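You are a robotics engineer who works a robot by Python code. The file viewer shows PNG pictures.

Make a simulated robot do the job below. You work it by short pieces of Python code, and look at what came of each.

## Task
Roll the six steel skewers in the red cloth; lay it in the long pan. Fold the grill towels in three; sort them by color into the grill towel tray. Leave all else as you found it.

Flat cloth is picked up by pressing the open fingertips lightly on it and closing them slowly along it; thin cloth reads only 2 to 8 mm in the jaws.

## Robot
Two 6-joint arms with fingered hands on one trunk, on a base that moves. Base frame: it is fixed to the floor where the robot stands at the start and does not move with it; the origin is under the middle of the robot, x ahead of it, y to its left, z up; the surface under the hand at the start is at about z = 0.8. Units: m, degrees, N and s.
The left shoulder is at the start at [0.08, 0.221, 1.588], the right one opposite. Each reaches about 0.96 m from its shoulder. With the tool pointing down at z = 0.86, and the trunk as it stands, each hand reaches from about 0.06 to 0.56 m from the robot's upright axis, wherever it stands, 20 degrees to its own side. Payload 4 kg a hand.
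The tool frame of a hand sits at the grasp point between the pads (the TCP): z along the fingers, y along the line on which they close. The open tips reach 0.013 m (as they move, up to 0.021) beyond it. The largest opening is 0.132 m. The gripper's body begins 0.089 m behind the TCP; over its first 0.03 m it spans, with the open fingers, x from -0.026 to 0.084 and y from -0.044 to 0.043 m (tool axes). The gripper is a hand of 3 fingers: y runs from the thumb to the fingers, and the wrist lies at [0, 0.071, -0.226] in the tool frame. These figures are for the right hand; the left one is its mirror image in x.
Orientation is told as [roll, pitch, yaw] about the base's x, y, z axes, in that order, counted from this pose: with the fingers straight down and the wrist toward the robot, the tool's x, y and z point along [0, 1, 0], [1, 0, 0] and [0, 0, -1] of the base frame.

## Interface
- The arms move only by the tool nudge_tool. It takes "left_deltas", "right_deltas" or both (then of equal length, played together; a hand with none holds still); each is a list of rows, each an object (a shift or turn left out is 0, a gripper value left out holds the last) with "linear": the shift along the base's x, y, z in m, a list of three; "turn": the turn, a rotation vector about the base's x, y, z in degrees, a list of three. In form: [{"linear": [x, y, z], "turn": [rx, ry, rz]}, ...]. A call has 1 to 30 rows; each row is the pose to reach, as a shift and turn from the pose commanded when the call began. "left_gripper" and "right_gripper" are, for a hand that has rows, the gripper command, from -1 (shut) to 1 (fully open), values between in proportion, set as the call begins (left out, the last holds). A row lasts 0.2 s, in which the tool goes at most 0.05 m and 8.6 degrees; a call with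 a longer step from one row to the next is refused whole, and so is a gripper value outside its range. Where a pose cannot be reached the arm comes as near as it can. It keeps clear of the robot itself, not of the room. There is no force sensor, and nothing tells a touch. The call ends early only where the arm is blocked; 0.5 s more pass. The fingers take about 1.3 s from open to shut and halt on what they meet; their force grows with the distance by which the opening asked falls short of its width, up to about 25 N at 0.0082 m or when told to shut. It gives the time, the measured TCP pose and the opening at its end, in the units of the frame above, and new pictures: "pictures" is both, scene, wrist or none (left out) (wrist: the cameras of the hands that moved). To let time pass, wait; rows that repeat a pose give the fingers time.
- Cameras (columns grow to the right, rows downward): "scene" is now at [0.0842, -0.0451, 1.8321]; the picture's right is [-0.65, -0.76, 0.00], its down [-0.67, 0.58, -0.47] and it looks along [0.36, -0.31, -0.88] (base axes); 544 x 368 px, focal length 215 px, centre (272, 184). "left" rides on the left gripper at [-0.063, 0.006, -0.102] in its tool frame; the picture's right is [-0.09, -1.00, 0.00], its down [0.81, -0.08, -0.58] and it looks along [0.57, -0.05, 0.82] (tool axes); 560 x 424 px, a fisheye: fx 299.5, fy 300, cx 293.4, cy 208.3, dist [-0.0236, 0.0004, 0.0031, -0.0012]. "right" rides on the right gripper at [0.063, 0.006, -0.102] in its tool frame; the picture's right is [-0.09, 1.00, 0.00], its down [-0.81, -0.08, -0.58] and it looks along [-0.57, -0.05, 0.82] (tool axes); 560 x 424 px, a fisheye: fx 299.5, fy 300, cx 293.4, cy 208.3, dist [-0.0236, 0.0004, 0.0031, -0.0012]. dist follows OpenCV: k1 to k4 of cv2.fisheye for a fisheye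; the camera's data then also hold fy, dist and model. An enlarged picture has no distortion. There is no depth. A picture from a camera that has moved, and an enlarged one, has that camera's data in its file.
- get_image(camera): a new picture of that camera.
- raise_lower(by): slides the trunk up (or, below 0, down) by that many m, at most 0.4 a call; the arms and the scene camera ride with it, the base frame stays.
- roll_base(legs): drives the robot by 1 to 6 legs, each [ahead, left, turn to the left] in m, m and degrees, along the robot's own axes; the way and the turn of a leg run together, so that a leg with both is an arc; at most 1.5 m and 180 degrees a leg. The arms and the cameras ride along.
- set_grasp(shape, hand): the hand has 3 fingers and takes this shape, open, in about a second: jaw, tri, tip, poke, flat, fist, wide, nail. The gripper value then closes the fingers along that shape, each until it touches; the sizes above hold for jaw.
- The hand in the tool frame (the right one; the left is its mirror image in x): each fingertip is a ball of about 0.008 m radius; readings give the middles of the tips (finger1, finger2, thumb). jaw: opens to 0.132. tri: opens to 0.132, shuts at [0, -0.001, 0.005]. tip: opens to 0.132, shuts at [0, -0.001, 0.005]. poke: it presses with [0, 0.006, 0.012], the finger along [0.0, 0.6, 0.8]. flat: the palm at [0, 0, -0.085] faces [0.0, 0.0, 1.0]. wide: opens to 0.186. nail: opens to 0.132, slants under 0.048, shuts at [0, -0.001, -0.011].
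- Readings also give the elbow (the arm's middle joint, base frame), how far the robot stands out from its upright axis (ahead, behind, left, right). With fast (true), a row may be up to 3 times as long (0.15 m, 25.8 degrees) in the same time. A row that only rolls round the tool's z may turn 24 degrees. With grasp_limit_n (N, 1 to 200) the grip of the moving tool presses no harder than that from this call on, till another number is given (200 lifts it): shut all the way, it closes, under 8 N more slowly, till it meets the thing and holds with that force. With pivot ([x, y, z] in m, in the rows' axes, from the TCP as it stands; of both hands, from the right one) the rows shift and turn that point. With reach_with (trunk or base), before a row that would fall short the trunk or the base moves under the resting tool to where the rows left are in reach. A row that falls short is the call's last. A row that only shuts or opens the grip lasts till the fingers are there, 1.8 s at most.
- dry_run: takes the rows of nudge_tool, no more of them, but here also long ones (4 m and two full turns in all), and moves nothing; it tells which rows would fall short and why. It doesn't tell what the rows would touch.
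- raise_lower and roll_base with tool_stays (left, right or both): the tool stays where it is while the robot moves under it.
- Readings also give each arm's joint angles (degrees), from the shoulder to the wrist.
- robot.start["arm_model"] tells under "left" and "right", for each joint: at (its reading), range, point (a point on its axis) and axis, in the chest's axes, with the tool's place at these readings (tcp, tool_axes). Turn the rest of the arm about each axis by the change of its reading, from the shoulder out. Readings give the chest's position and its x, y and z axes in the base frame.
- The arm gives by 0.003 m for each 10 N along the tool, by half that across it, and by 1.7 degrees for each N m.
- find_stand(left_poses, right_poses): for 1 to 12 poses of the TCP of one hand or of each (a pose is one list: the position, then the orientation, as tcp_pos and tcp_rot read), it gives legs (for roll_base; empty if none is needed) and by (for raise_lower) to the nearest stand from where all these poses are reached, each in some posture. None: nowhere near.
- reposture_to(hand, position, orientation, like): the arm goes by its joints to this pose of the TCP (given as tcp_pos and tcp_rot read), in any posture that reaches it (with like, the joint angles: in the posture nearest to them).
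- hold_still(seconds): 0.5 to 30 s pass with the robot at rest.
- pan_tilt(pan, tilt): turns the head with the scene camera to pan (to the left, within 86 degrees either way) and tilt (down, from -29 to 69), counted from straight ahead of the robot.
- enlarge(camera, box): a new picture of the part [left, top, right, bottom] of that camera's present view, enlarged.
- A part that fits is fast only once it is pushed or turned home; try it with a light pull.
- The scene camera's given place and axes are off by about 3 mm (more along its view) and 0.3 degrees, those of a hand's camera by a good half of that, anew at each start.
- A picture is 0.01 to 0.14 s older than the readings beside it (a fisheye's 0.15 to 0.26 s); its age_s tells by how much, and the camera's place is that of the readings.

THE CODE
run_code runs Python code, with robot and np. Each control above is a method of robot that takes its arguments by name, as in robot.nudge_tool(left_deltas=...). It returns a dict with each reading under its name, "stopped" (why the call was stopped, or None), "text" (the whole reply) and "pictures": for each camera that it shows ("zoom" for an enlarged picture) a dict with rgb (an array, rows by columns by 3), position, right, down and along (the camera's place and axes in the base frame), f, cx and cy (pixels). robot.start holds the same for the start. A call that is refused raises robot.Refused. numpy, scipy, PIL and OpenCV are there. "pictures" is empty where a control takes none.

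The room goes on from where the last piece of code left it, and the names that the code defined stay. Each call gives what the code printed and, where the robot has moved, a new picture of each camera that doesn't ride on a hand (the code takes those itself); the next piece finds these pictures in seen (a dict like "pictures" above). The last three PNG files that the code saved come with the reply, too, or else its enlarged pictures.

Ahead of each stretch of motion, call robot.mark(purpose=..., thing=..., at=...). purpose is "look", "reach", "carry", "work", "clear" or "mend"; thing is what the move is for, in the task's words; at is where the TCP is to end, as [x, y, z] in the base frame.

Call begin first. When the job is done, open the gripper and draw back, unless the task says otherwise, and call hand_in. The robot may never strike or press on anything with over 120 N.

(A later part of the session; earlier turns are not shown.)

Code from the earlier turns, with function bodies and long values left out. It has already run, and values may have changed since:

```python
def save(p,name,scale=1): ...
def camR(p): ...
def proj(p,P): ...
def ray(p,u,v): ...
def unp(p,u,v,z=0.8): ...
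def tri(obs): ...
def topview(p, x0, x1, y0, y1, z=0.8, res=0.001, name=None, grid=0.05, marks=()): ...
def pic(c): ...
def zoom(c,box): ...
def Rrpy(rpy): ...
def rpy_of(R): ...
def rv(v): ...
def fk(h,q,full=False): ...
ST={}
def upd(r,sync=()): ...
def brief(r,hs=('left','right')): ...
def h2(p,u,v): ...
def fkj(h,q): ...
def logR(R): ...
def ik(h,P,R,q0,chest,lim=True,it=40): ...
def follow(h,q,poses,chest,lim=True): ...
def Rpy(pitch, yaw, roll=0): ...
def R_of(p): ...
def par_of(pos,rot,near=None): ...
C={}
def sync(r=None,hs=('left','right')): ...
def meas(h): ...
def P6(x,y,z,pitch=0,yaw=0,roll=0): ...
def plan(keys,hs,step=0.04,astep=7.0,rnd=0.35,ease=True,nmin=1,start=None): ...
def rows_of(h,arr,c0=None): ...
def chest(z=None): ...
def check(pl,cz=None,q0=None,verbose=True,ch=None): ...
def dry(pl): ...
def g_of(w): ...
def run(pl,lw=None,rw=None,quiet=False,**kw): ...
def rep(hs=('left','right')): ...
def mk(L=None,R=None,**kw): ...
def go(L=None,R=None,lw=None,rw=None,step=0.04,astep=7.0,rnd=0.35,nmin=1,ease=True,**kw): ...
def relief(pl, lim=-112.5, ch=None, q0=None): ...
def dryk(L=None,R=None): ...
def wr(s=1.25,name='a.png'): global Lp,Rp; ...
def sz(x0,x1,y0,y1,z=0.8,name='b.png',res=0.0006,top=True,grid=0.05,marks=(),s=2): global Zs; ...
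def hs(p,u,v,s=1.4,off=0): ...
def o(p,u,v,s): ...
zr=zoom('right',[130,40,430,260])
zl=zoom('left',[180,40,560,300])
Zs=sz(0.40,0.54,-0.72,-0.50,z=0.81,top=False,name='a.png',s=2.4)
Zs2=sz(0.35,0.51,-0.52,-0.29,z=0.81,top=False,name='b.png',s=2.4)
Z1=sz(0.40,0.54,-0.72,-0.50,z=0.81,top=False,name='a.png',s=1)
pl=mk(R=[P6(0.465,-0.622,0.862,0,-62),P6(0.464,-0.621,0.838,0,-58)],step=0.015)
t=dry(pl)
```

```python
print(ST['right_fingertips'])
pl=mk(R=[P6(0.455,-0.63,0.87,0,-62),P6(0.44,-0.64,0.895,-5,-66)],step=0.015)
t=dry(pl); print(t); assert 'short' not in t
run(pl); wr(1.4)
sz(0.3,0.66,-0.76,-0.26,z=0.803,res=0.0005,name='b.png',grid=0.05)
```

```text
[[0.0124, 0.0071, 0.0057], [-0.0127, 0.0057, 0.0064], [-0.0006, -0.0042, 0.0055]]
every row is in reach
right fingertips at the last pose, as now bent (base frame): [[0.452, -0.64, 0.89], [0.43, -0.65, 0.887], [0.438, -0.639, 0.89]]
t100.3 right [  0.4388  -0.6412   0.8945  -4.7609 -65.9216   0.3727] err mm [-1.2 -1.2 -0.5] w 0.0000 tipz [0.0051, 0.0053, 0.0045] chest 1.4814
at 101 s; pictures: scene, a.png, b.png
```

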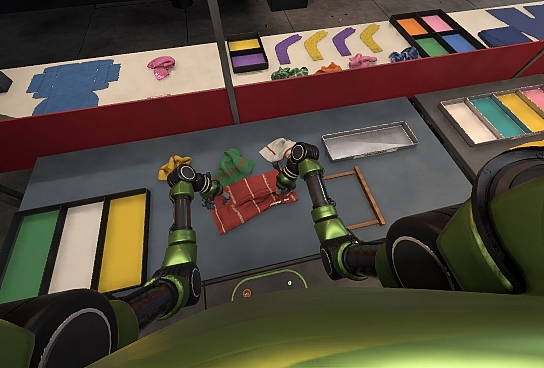

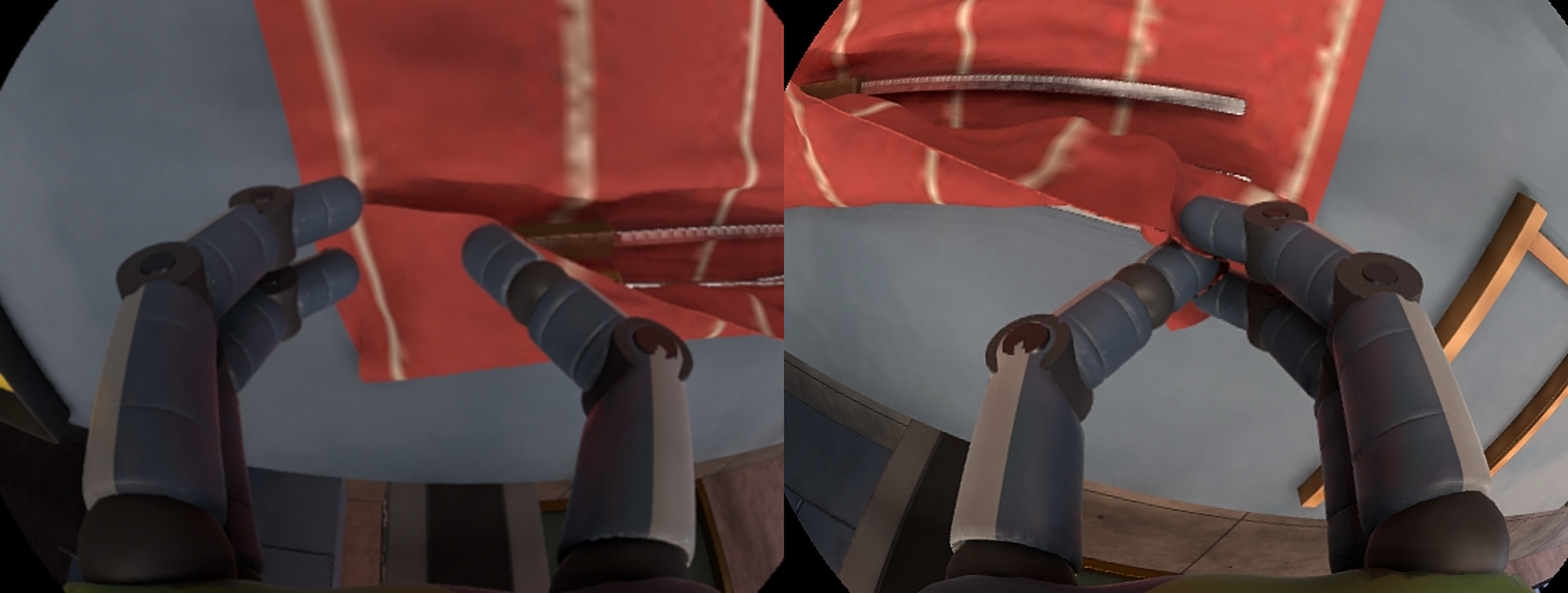

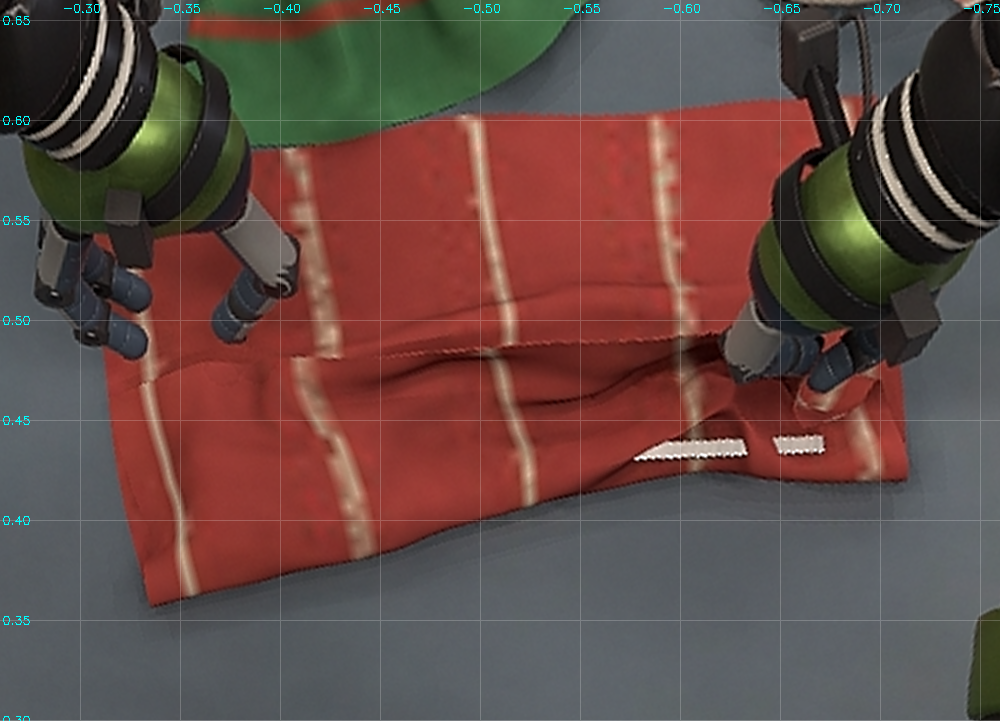

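```python
pl=mk(R=[P6(0.42,-0.645,0.908,-8,-68),P6(0.385,-0.65,0.912,-15,-70)],L=[P6(0.46,-0.36,0.885,0,70),P6(0.44,-0.37,0.89,-5,45)],step=0.012)
t=dry(pl); print(t); assert 'short' not in t
run(pl,lw=0.05); wr(1.4)
sz(0.3,0.66,-0.76,-0.26,z=0.803,res=0.0005,name='b.png',grid=0.05)
```

```text
every row is in reach
left fingertips at the last pose, as now bent (base frame): [[0.464, -0.364, 0.888], [0.448, -0.347, 0.886], [0.424, -0.387, 0.885]]
right fingertips at the last pose, as now bent (base frame): [[0.397, -0.65, 0.91], [0.376, -0.659, 0.904], [0.384, -0.648, 0.907]]
t102.8 left [ 0.4394 -0.3711  0.8902 -4.8076 45.088  -0.271 ] err mm [-0.6 -1.1  0.2] w 0.0490 tipz [0.0058, 0.006, 0.0038] chest 1.4808
t102.8 right [  0.3847  -0.6513   0.9119 -14.7828 -69.9813   0.2237] err mm [-0.3 -1.3 -0.1] w 0.0000 tipz [0.0051, 0.0053, 0.0045] chest 1.4808
at 103 s; pictures: scene, a.png, b.png
```

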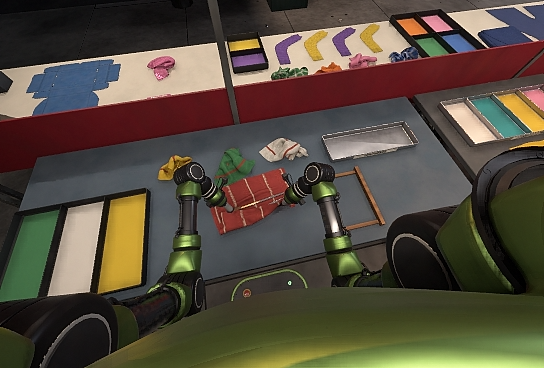

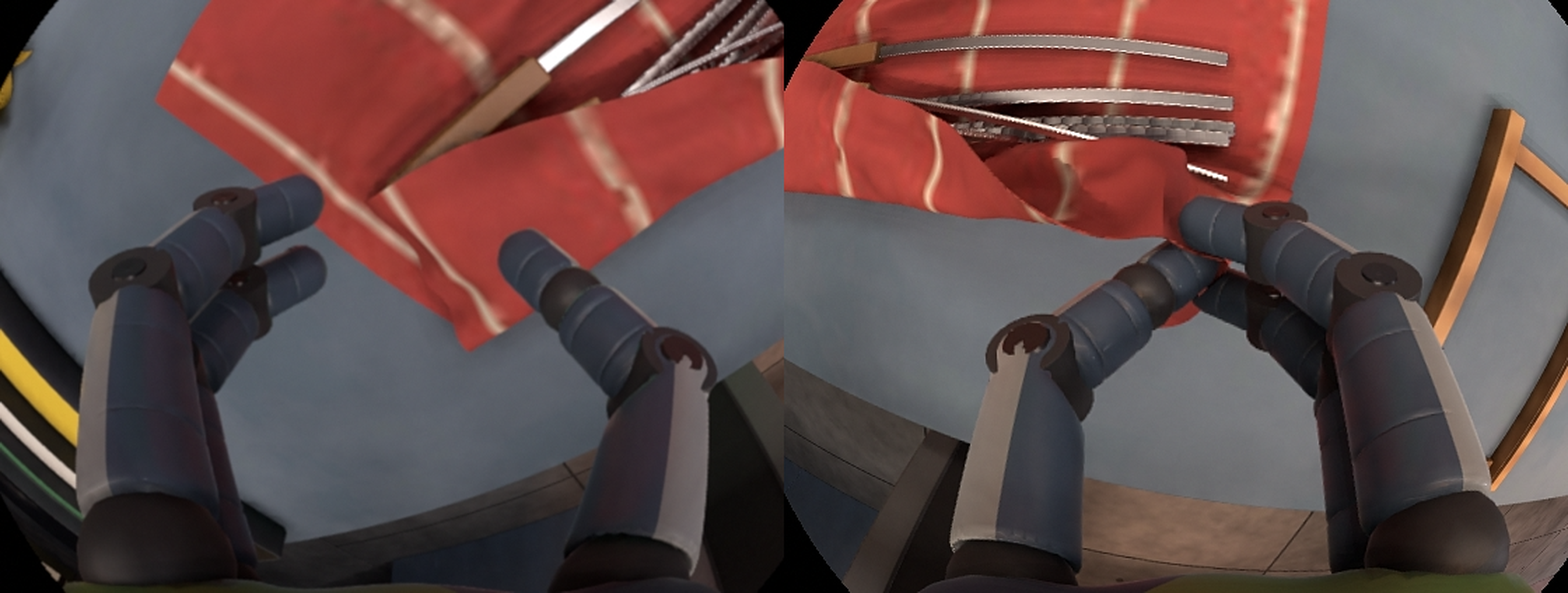

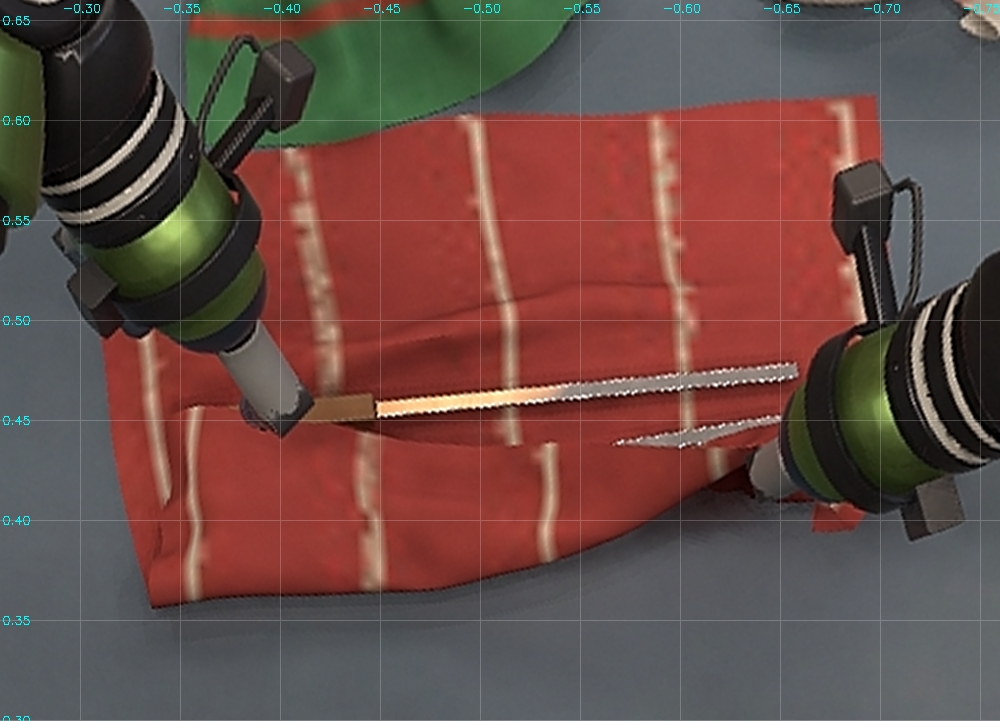

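```python
def tv(p,x,y,z): u,v=proj(p,[x,y,z]); return (p,u,v)
def wl(u,v,s=1.4): return (Lp,(u+0.5)/s-0.5,(v+0.5)/s-0.5)
def wrr(u,v,s=1.4): return (Rp,(u-560*s+0.5)/s-0.5,(v+0.5)/s-0.5)
print(tri([tv(Zs,0.443,-0.443,0.803),wl(582,107)]))
print(tri([tv(Zs,0.456,-0.358,0.803),wl(390,187)]))
print(tri([tv(Zs,0.438,-0.535,0.803),wl(773,58),wrr(935,113)]))
print(unp(*wl(535,58),0.81),unp(*wl(597,98),0.81))
zl=zoom('left',[230,0,560,270]); save(zl,'a.png',1.8)
zr=zoom('right',[0,0,400,240]); save(zr,'b.png',1.8)
```

```text
(array([ 0.4314, -0.4464,  0.8336]), [1.9362261994122587, 3.825906040964789])
(array([ 0.4491, -0.361 ,  0.8188]), [0.7252868341471596, 1.4346478555746711])
(array([ 0.4144, -0.5319,  0.861 ]), [0.1421058375743567, 1.8775201159043673, 1.8780836097580254])
[ 0.4558 -0.4486  0.81  ] [ 0.425  -0.4628  0.81  ]
at 103 s; pictures: a.png, b.png
```

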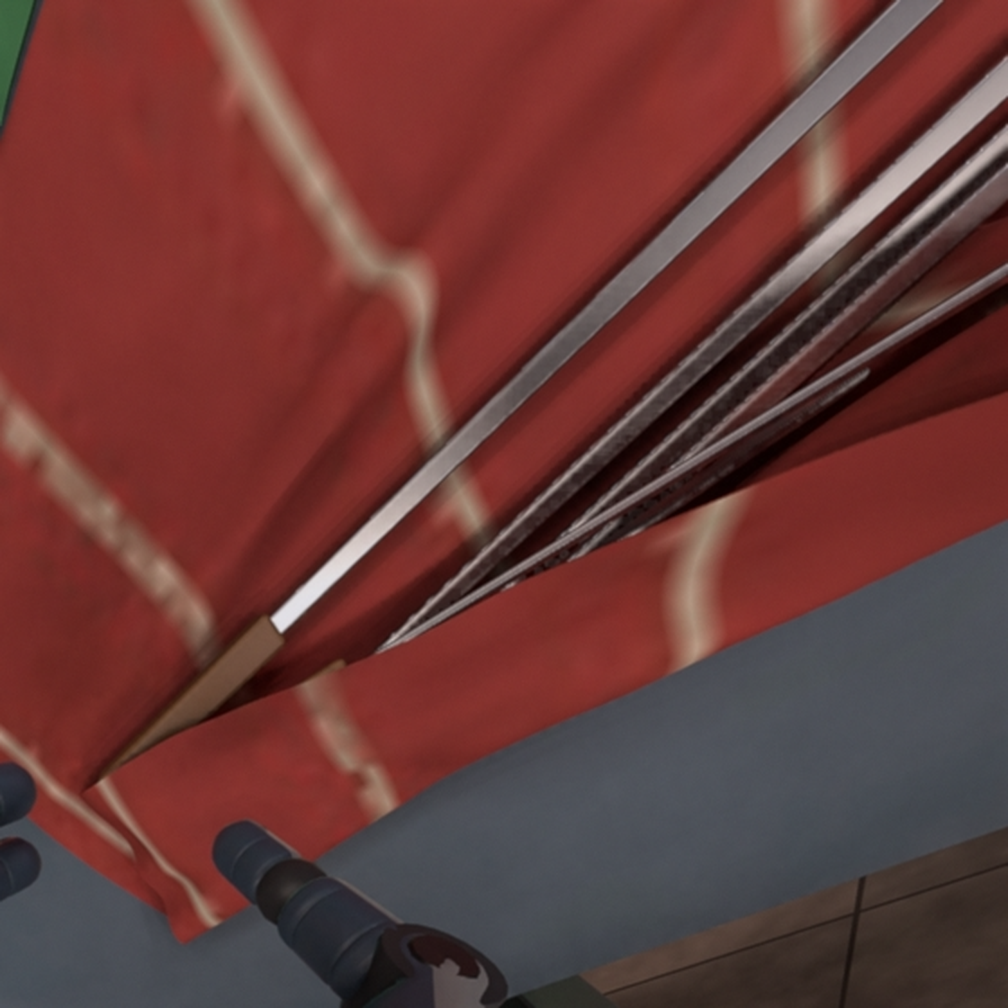

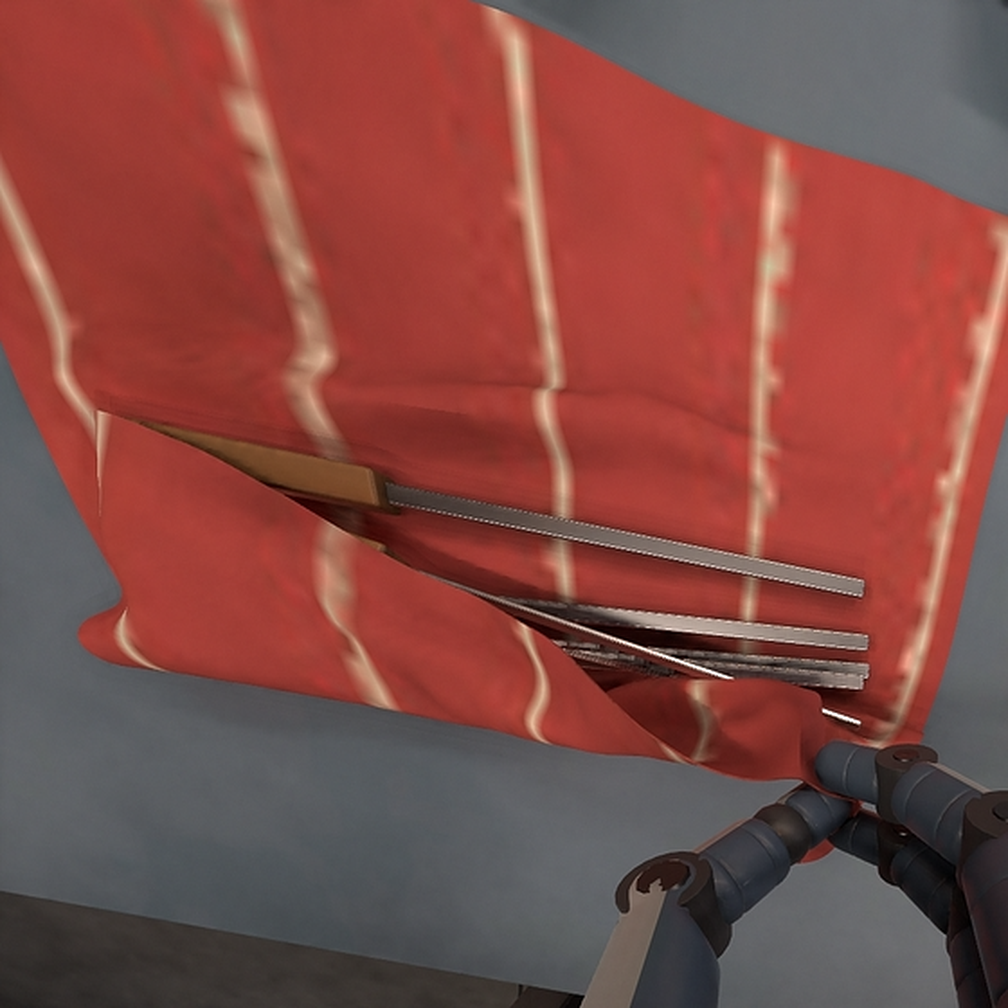

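```python
pl=mk(R=[P6(0.34,-0.655,0.905,-20,-72),P6(0.285,-0.655,0.885,-30,-75)],L=[P6(0.43,-0.37,0.895,-8,38),P6(0.42,-0.37,0.90,-12,30)],step=0.012)
t=dry(pl); print(t); assert 'short' not in t
run(pl); wr(1.4)
sz(0.2,0.66,-0.76,-0.26,z=0.803,res=0.0005,name='b.png',grid=0.05)
```

```text
left hand would fall short: row 4, 5, 6, 7, 8, 9, 10 (row 4: joint 5 at its end (1 is at the shoulder); short by 0.004 m and 2.0 degrees; the last pose is in reach with the trunk moved by 0.05 m; with reach_with the robot looks for a place from which the rows are in reach)
left fingertips at the last pose, as now bent (base frame): [[0.455, -0.365, 0.902], [0.443, -0.344, 0.9], [0.392, -0.388, 0.891]]
right fingertips at the last pose, as now bent (base frame): [[0.297, -0.656, 0.886], [0.277, -0.663, 0.875], [0.285, -0.653, 0.88]]
Traceback (most recent call last):
  File "code50", line 3, in <module>
    t=dry(pl); print(t); assert 'short' not in t
                                ^^^^^^^^^^^^^^^^
AssertionError
at 103 s; pictures: scene
```

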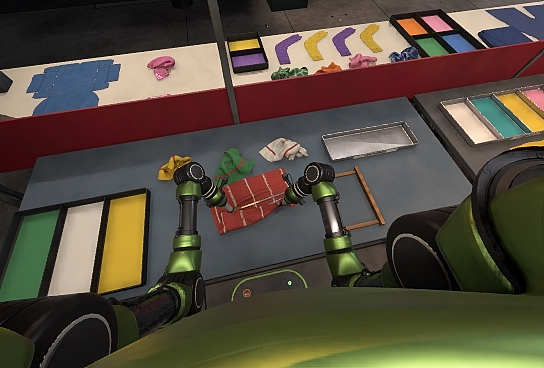

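```python
pl=mk(R=[P6(0.34,-0.655,0.905,-20,-72),P6(0.285,-0.655,0.885,-30,-75)],step=0.012)
t=dry(pl); print(t); assert 'short' not in t
run(pl); wr(1.4)
sz(0.2,0.66,-0.76,-0.26,z=0.803,res=0.0005,name='b.png',grid=0.05)
```

```text
every row is in reach
right fingertips at the last pose, as now bent (base frame): [[0.297, -0.656, 0.886], [0.277, -0.663, 0.875], [0.285, -0.653, 0.88]]
t105.5 right [  0.2833  -0.6567   0.8852 -29.8722 -74.9808  -0.0864] err mm [-1.7 -1.7  0.2] w 0.0000 tipz [0.0051, 0.0053, 0.0045] chest 1.4814
at 107 s; pictures: scene, a.png, b.png
```

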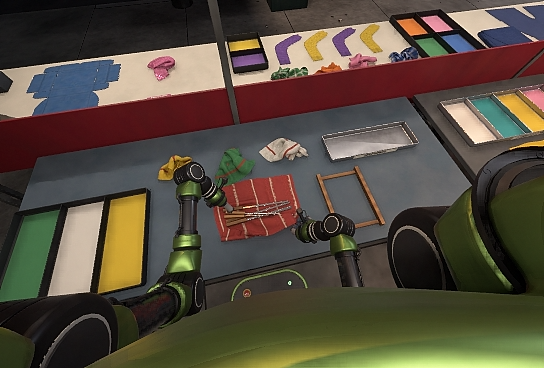

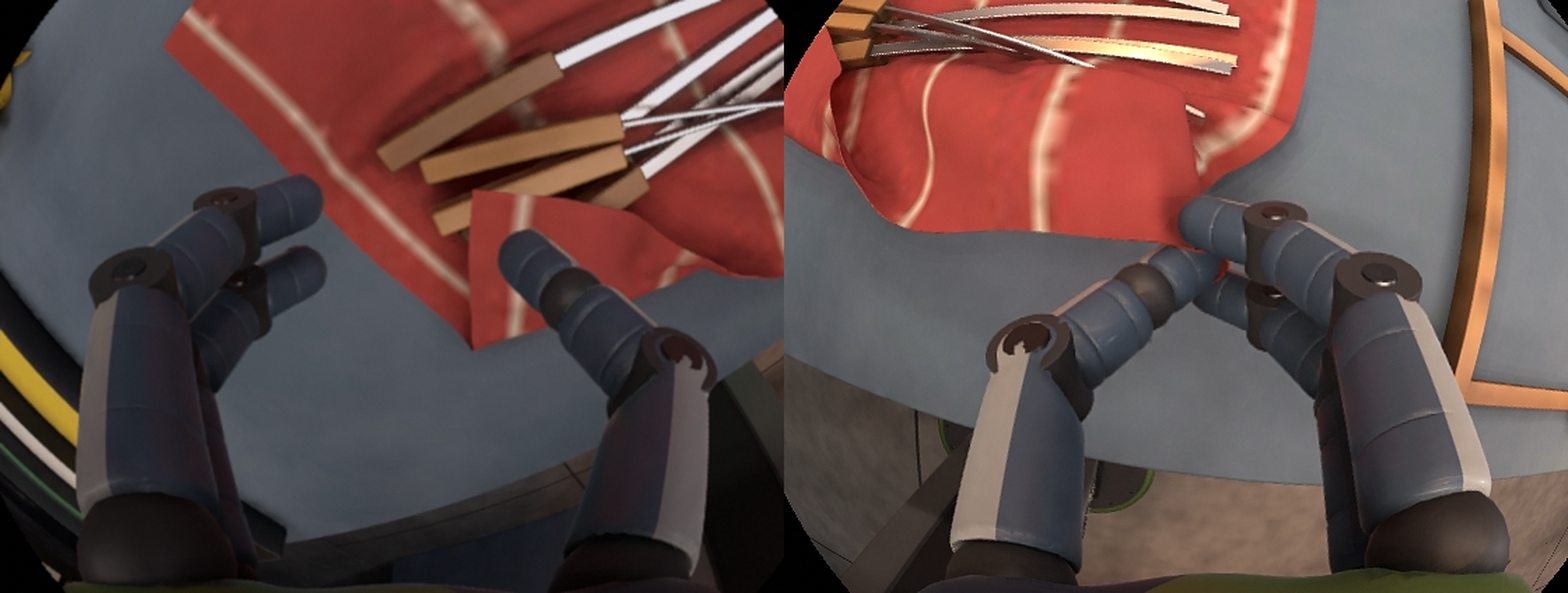

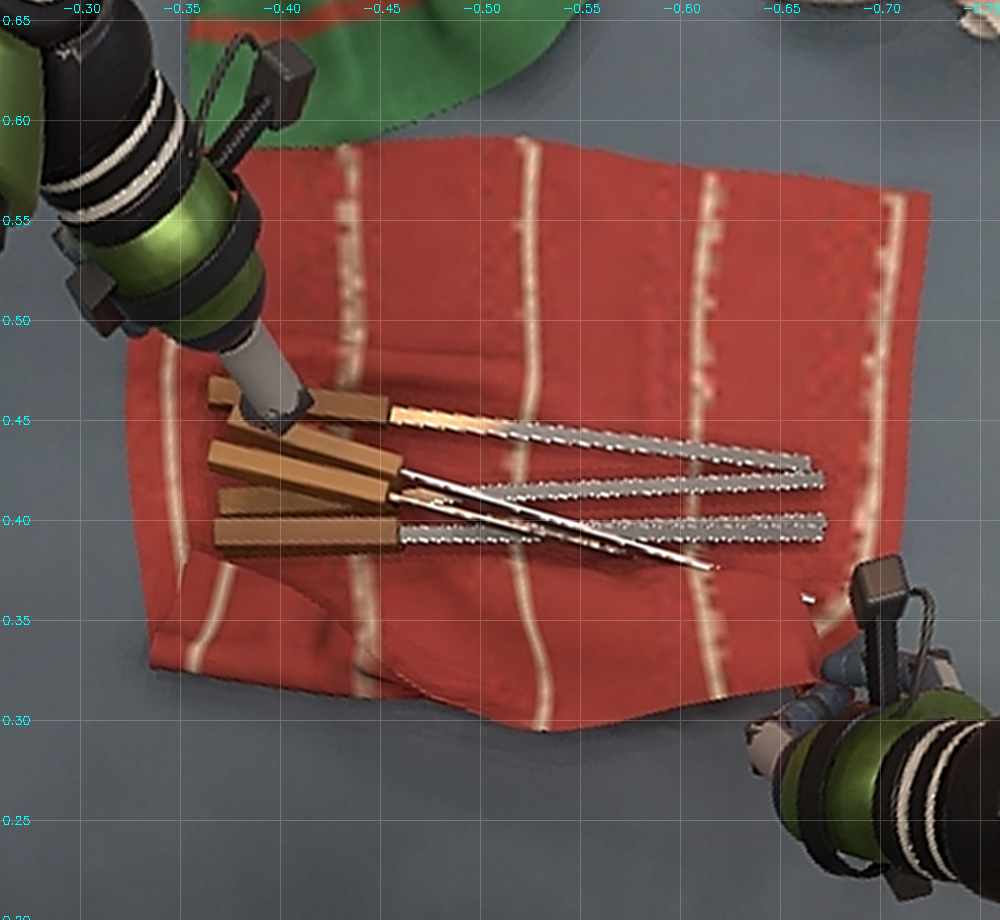

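```python
Z1=sz(0.28,0.48,-0.72,-0.32,z=0.81,top=False,name='a.png',s=2.6)
zl=zoom('left',[230,0,560,270]); save(zl,'b.png',1.8)
zr=zoom('right',[0,0,400,240]); save(zr,'c.png',1.8)
```

```text
at 108 s; pictures: a.png, b.png, c.png
```

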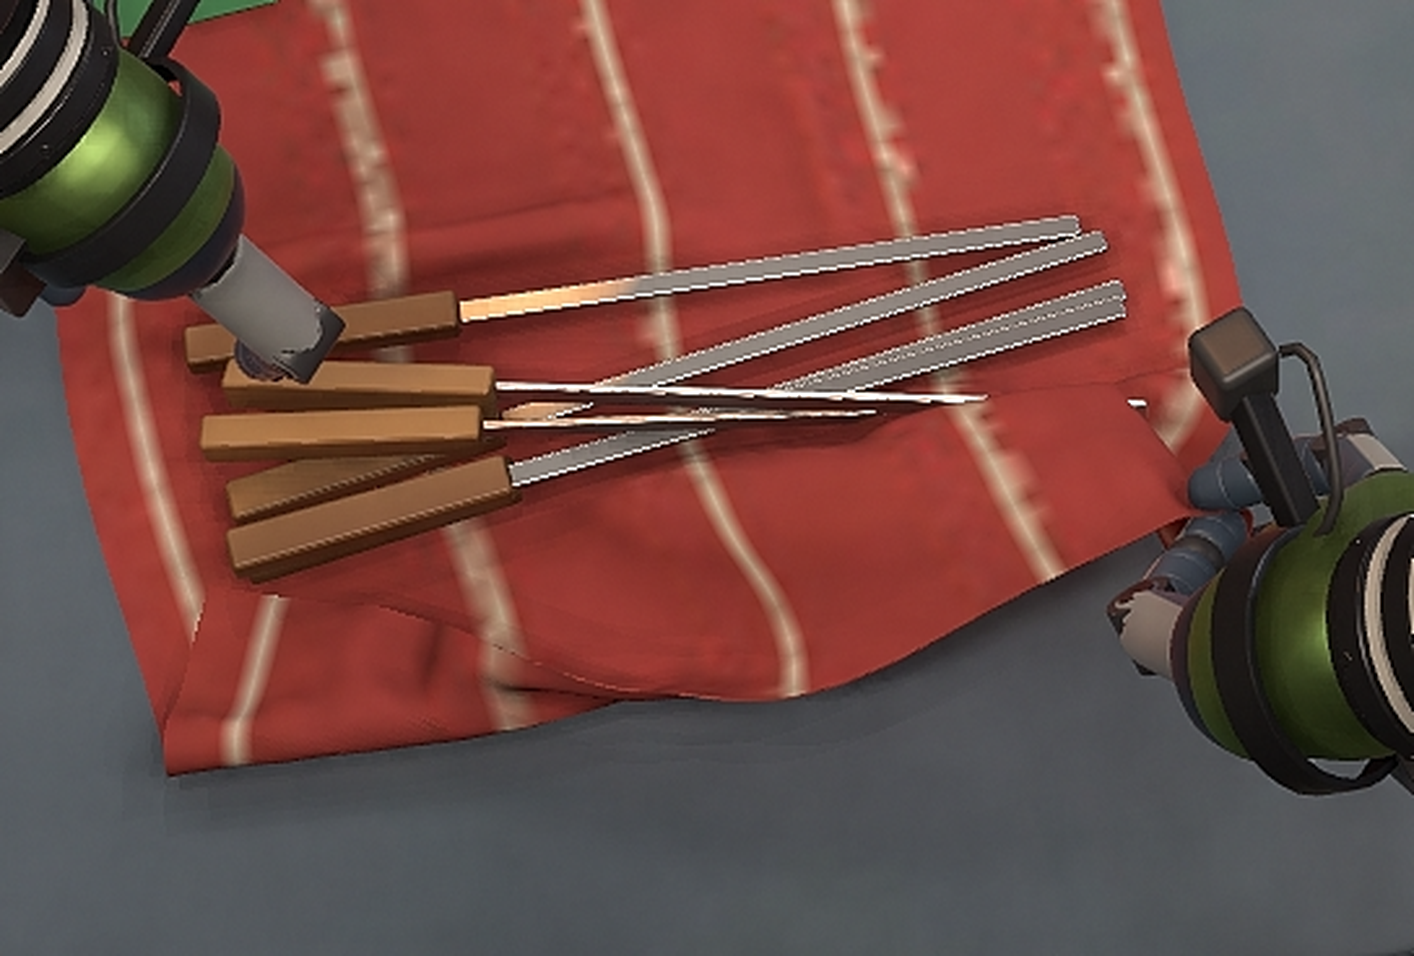

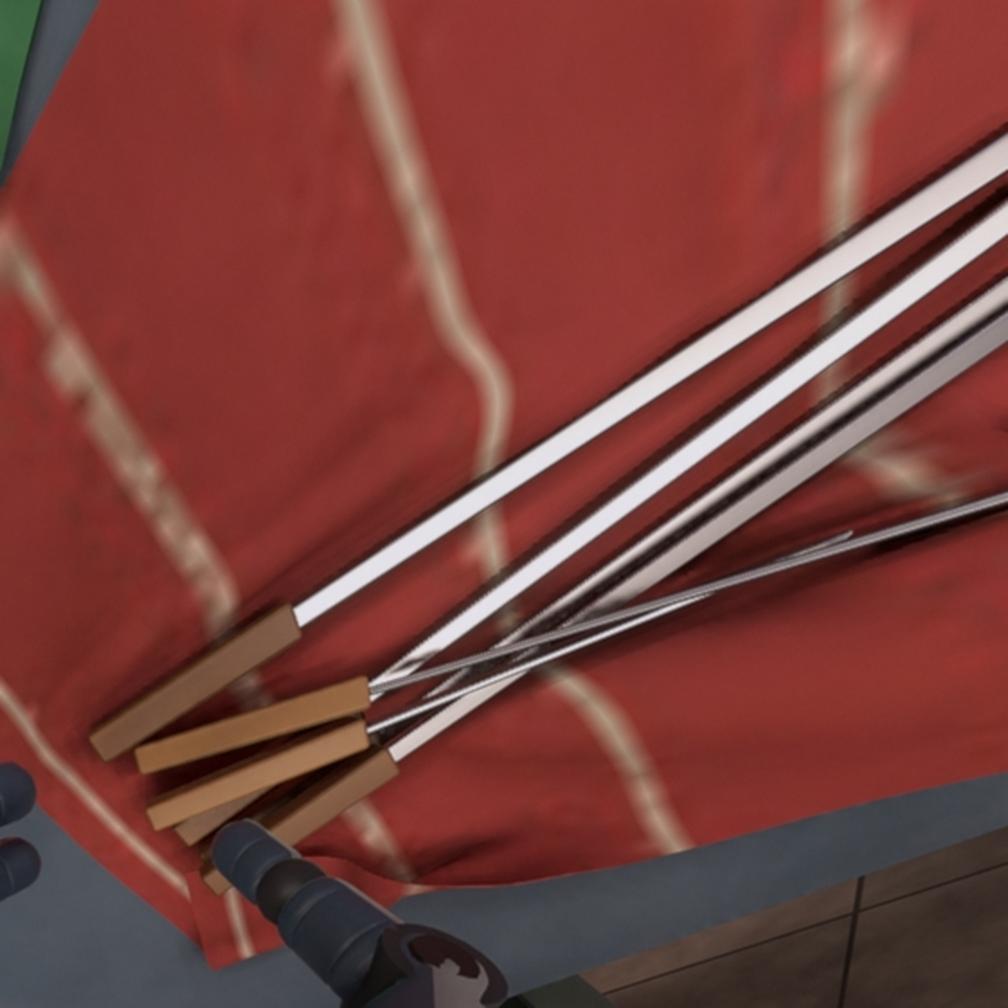

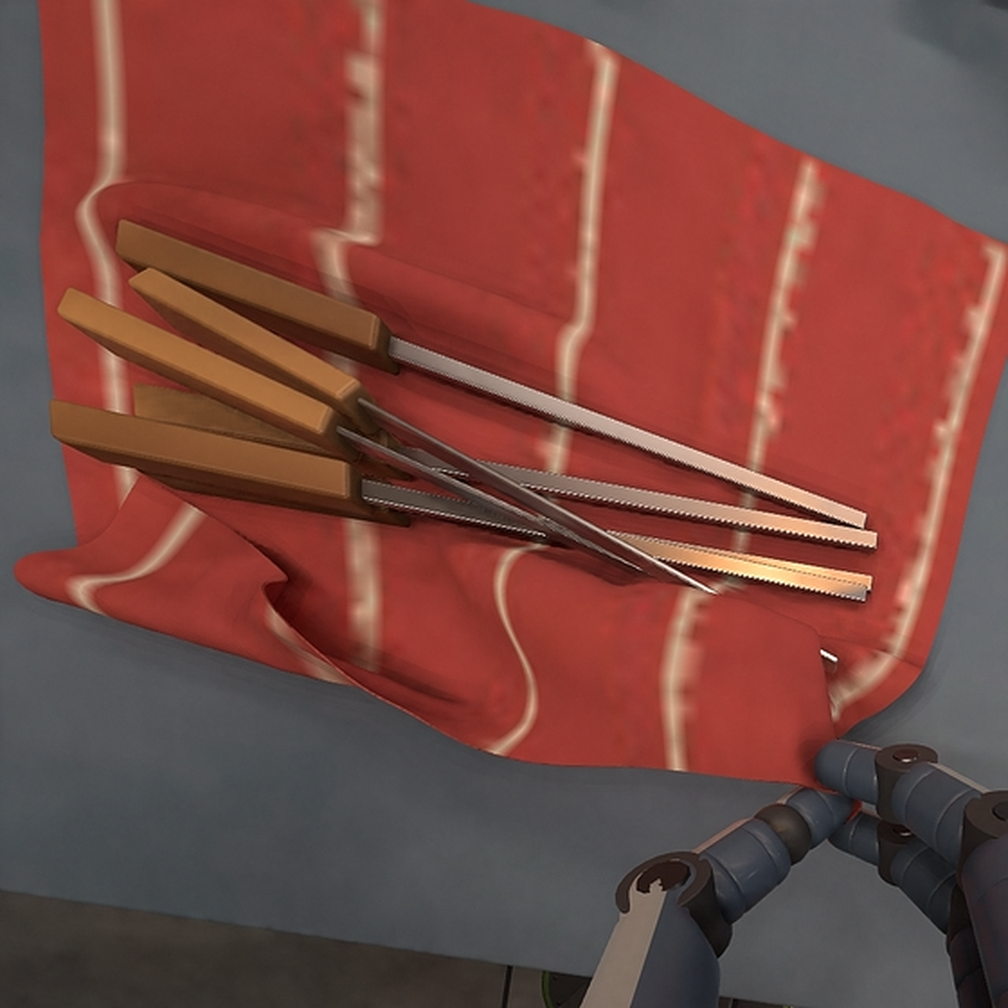

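```python
pts={'Sb end':[o(zl,138,762,1.8),o(zr,140,275,1.8),o(Z1,226,378,2.6)],
'Sb junc':[o(zl,365,688,1.8),o(zr,350,388,1.8),o(Z1,492,379,2.6)],
'Sa end':[o(zl,151,818,1.8),o(zr,64,297,1.8),o(Z1,203,431,2.6)],
'Sa junc':[o(zl,363,731,1.8),o(zr,330,413,1.8),o(Z1,479,418,2.6)],
'S3 junc':[o(zl,391,757,1.8),o(zr,351,476,1.8),o(Z1,508,470,2.6)],
'S1 junc':[o(zl,294,616,1.8),o(zr,378,335,1.8),o(Z1,455,305,2.6)],
'S1 end':[o(zl,97,748,1.8),o(zr,119,236,1.8),o(Z1,188,341,2.6)],
'Sa entry':[o(zl,850,535,1.8),o(Z1,876,411,2.6)],
'Sb tip':[o(zr,836,660,1.8),o(Z1,1144,403,2.6)],
'Sb entry':[o(zr,716,593,1.8),o(Z1,986,399,2.6)],
'corner':[o(zr,140,480,1.8),o(Z1,206,590,2.6)],
'stripe1 end':[o(zr,193,507,1.8),o(Z1,273,597,2.6)],
'foldL':[o(zl,214,969,1.8),o(Z1,169,774,2.6)],
'hump':[o(zr,285,582,1.8),o(Z1,420,612,2.6)]}
for k,v in pts.items(): X,e=tri(v); print(k,X,np.round(e,1))
```

```text
Sb end [ 0.4438 -0.377   0.8163] [1.2 2.9 1.3]
Sb junc [ 0.4147 -0.4605  0.8272] [1.7 4.5 2.2]
Sa end [ 0.4231 -0.368   0.8263] [1.  4.  2.1]
Sa junc [ 0.4026 -0.4541  0.8284] [0.5 3.1 2. ]
S3 junc [ 0.3842 -0.4591  0.8251] [0.4 3.2 2. ]
S1 junc [ 0.4485 -0.4541  0.8125] [2.8 6.2 2.9]
S1 end [ 0.4593 -0.3664  0.814 ] [1.1 6.2 3.2]
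Sa entry [ 0.3706 -0.5778  0.8351] [5.1 1.7]
Sb tip [ 0.3359 -0.6533  0.8671] [4.5 3.2]
Sb entry [ 0.3549 -0.6083  0.8547] [3.8 2.7]
corner [ 0.3781 -0.3567  0.8035] [4.9 3.3]
stripe1 end [ 0.3705 -0.3771  0.804 ] [3.6 2.5]
foldL [ 0.3228 -0.3375  0.8154] [0.1 0.1]
hump [ 0.3469 -0.4222  0.8135] [8.1 6. ]
at 108 s; pictures: none, as the robot has not moved
```

```python
robot.mark(purpose='mend',thing='steel skewers',at=[0.404,-0.438,0.826])
upd(robot.raise_lower(by=0.045,tool_stays='right')); print(ST['stopped']); sync(); rep()
pl=mk(L=[P6(0.42,-0.40,0.905,-14,15),P6(0.404,-0.438,0.865,-7,-10),P6(0.404,-0.438,0.85,-3,-10)],step=0.03)
relief(pl,-113.5); print(pl['left'][:,3])
t=dry(pl); print(t); assert 'short' not in t
run(pl,lw=0.072); wr(1.4)
```

```text
None
t109.5 left [ 0.4404 -0.3719  0.936  -4.7368 45.0939 -0.2002] err mm [0. 0. 0.] w 0.0490 tipz [0.0058, 0.006, 0.0038] chest 1.5245
t109.5 right [  0.2838  -0.6563   0.8849 -29.8722 -74.9808  -0.0864] err mm [0. 0. 0.] w 0.0000 tipz [0.0037, 0.0053, 0.0045] chest 1.5245
[ -7.7211  -9.9336 -11.9185 -13.0985 -14.5735 -14.7021 -14.7457 -13.9203 -12.1977  -9.3875]
every row is in reach
left fingertips at the last pose, as now bent (base frame): [[0.435, -0.455, 0.849], [0.438, -0.431, 0.85], [0.371, -0.431, 0.84]]
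t112.1 left [  0.4039  -0.4365   0.8505  -9.4527 -10.363   -0.0155] err mm [-0.1  1.5  0.5] w 0.0720 tipz [0.0062, 0.0061, 0.0044] chest 1.5245
at 112 s; pictures: scene, a.png
```

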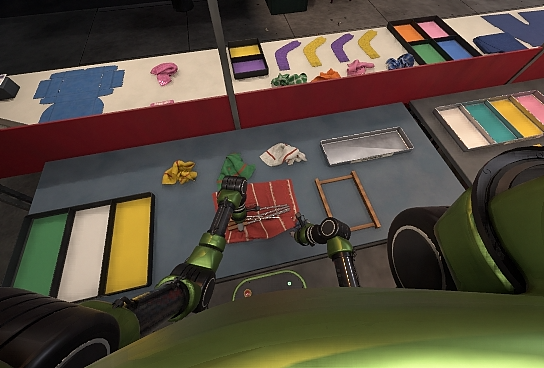

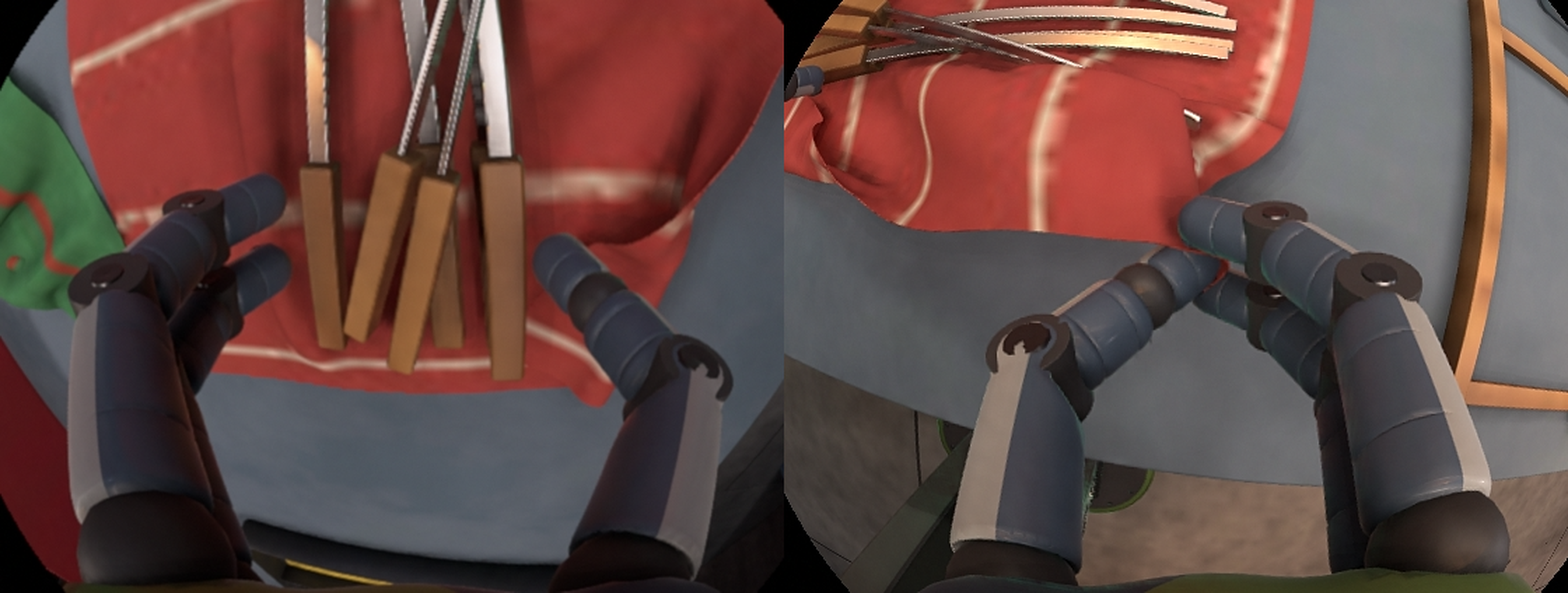

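```python
zl3=zoom('left',[170,60,420,310]); save(zl3,'a.png',2)
for cz in (1.5245,1.54,1.555):
    for z,pt in((0.826,0),(0.826,-2),(0.86,-6)):
        q,e=ik('left',[0.404,-0.438,z],Rpy(pt,-10),ST['left_joint angles'],chest(cz),lim=False); print(cz,z,pt,q.round(1),round(e,4))
```

```text
1.5245 0.826 0 [ -22.5   15.5    0.    59.9   11.3 -114.    17.3] 0.0002
1.5245 0.826 -2 [ -22.9   14.     0.    62.4   10.8 -113.1   17.8] 0.0001
1.5245 0.86 -6 [ -23.9    9.7    0.    74.8   10.1 -117.3   20. ] 0.0
1.54 0.826 0 [ -22.5   16.8    0.    55.2   11.1 -110.7   16.6] 0.0
1.54 0.826 -2 [ -22.9   15.2    0.    58.    10.6 -109.9   17.1] 0.0
1.54 0.86 -6 [ -23.8   10.3    0.    71.4    9.9 -114.5   19.5] 0.0
1.555 0.826 0 [ -22.5   18.3    0.    50.2   10.9 -107.2   15.8] 0.0
1.555 0.826 -2 [ -22.9   16.6    0.    53.2   10.4 -106.6   16.5] 0.0
1.555 0.86 -6 [ -23.8   11.     0.    67.8    9.7 -111.7   19. ] 0.0
at 113 s; pictures: a.png
```

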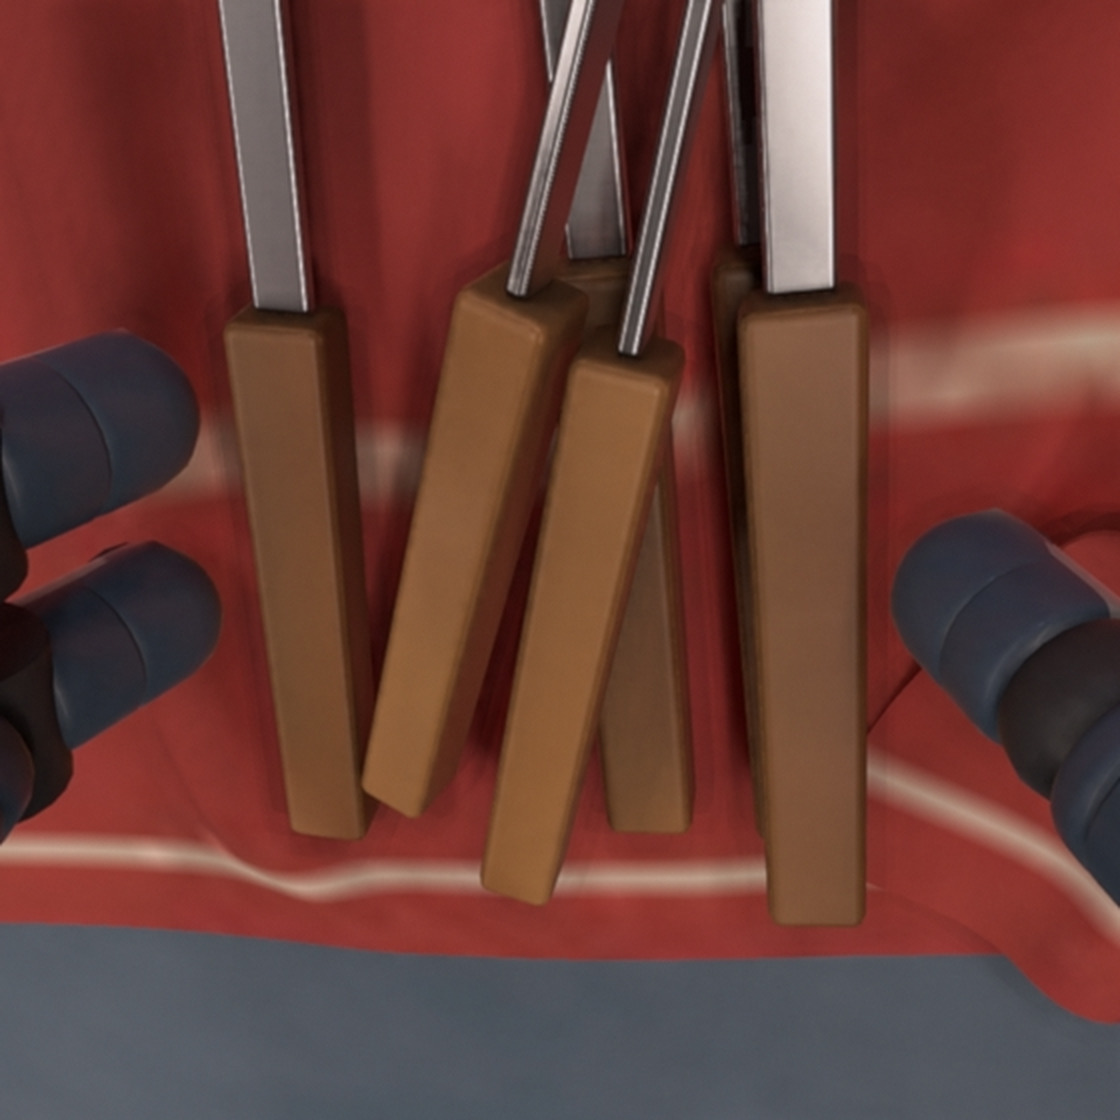

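```python
sync()
pl=mk(L=[P6(0.4015,-0.443,0.84,-4,-12),P6(0.4015,-0.443,0.8265,0,-12)],step=0.007)
t=dry(pl); print(t); assert 'short' not in t
run(pl,lw=0.057); wr(1.4,'a.png')
go(L=[C['left']],lw=0,grasp_limit_n=15); wr(1.4,'b.png')
```

```text
every row is in reach
left fingertips at the last pose, as now bent (base frame): [[0.442, -0.465, 0.82], [0.446, -0.441, 0.82], [0.357, -0.435, 0.822]]
t114.0 left [  0.4017  -0.4434   0.8265  -0.1553 -11.7007  -0.2364] err mm [ 0.2 -0.4  0. ] w 0.0566 tipz [0.005, 0.0059, 0.0037] chest 1.5246
t119.3 left [  0.4015  -0.4433   0.8261  -0.0371 -11.7004  -0.314 ] err mm [ 0.  -0.3 -0.4] w 0.0349 tipz [0.005, 0.005, 0.0048] chest 1.5245
at 120 s; pictures: scene, a.png, b.png
```

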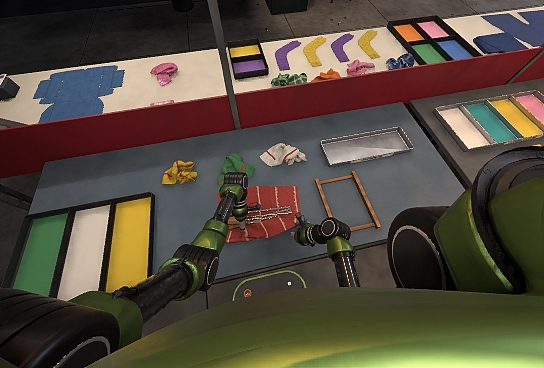

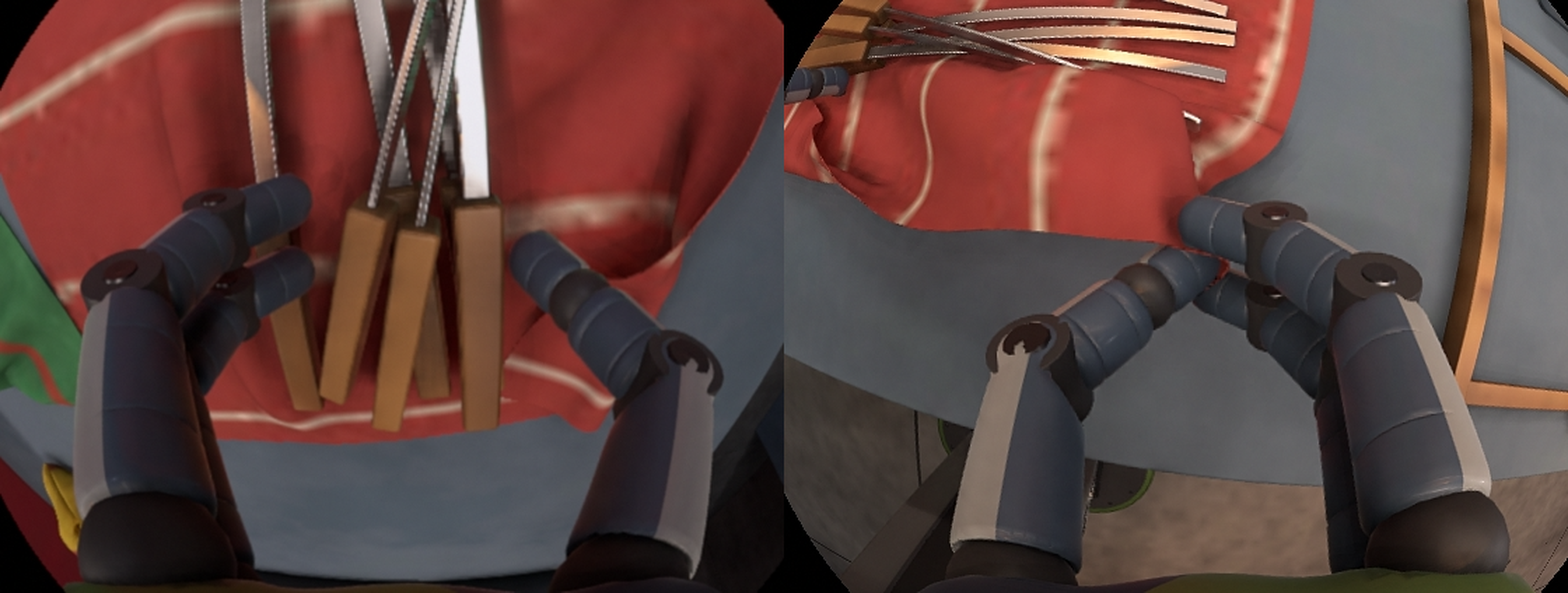

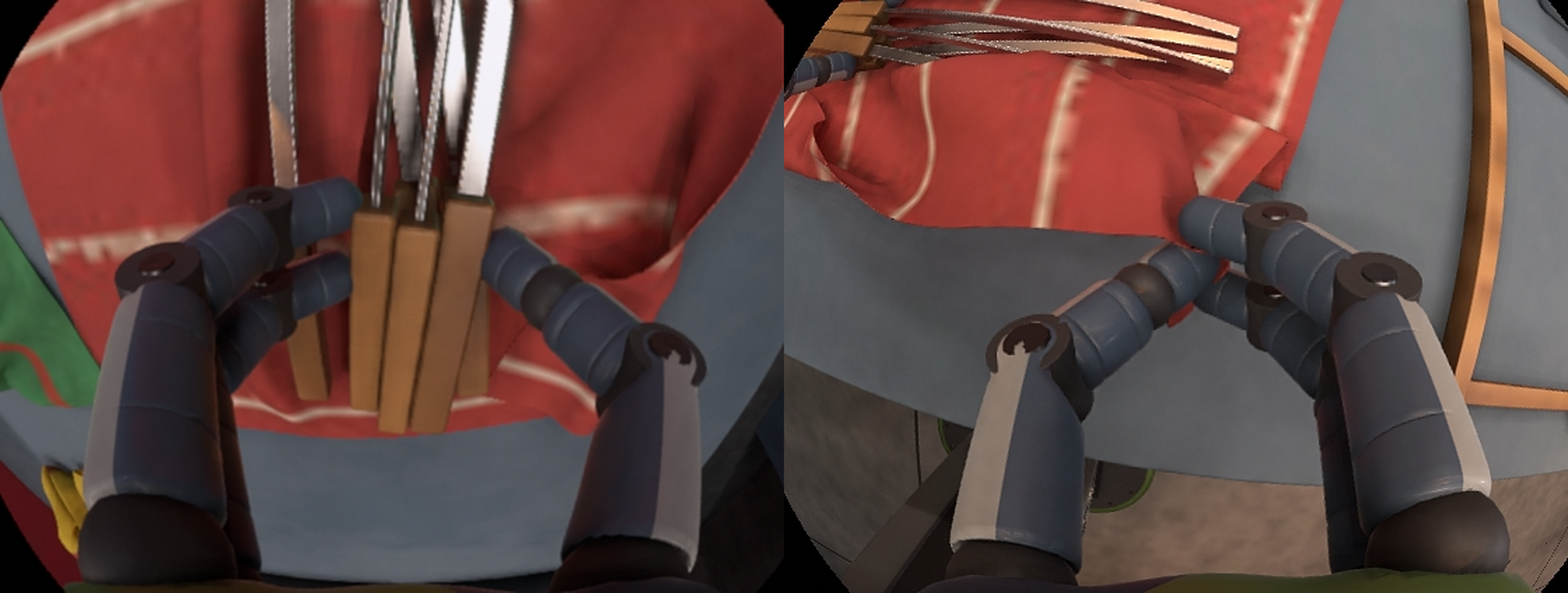

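```python
sz(0.25,0.6,-0.76,-0.26,z=0.803,res=0.0005,name='a.png',grid=0.05)
d=np.array([np.sin(np.radians(13)),np.cos(np.radians(13)),0])
p0=C['left'].copy()
pl=mk(L=[np.r_[p0[:3]+d*0.015+[0,0,0.005],-1,-12,0],np.r_[p0[:3]+d*0.08+[0,0,0.014],-4,-12,0],np.r_[p0[:3]+d*0.15+[0,0,0.024],-7,-12,0]],step=0.012)
relief(pl,-114); print(pl['left'][:,3])
t=dry(pl); print(t); assert 'short' not in t
run(pl); wr(1.4,'b.png')
sz(0.25,0.6,-0.76,-0.2,z=0.803,res=0.0005,name='c.png',grid=0.05)
```

```text
[ -2.5499  -4.5168  -5.6125  -6.6096  -7.493   -8.2754  -8.4684  -9.0806  -9.619  -10.0896 -10.508  -10.8893 -11.2175 -11.3345]
every row is in reach
left fingertips at the last pose, as now bent (base frame): [[0.455, -0.314, 0.849], [0.46, -0.291, 0.85], [0.41, -0.292, 0.841]]
t125.9 left [  0.4344  -0.298    0.8493 -11.3328 -11.7808  -0.0433] err mm [-0.8 -1.2 -1.2] w 0.0345 tipz [0.005, 0.005, 0.0048] chest 1.5245
at 127 s; pictures: scene, a.png, b.png, c.png
```

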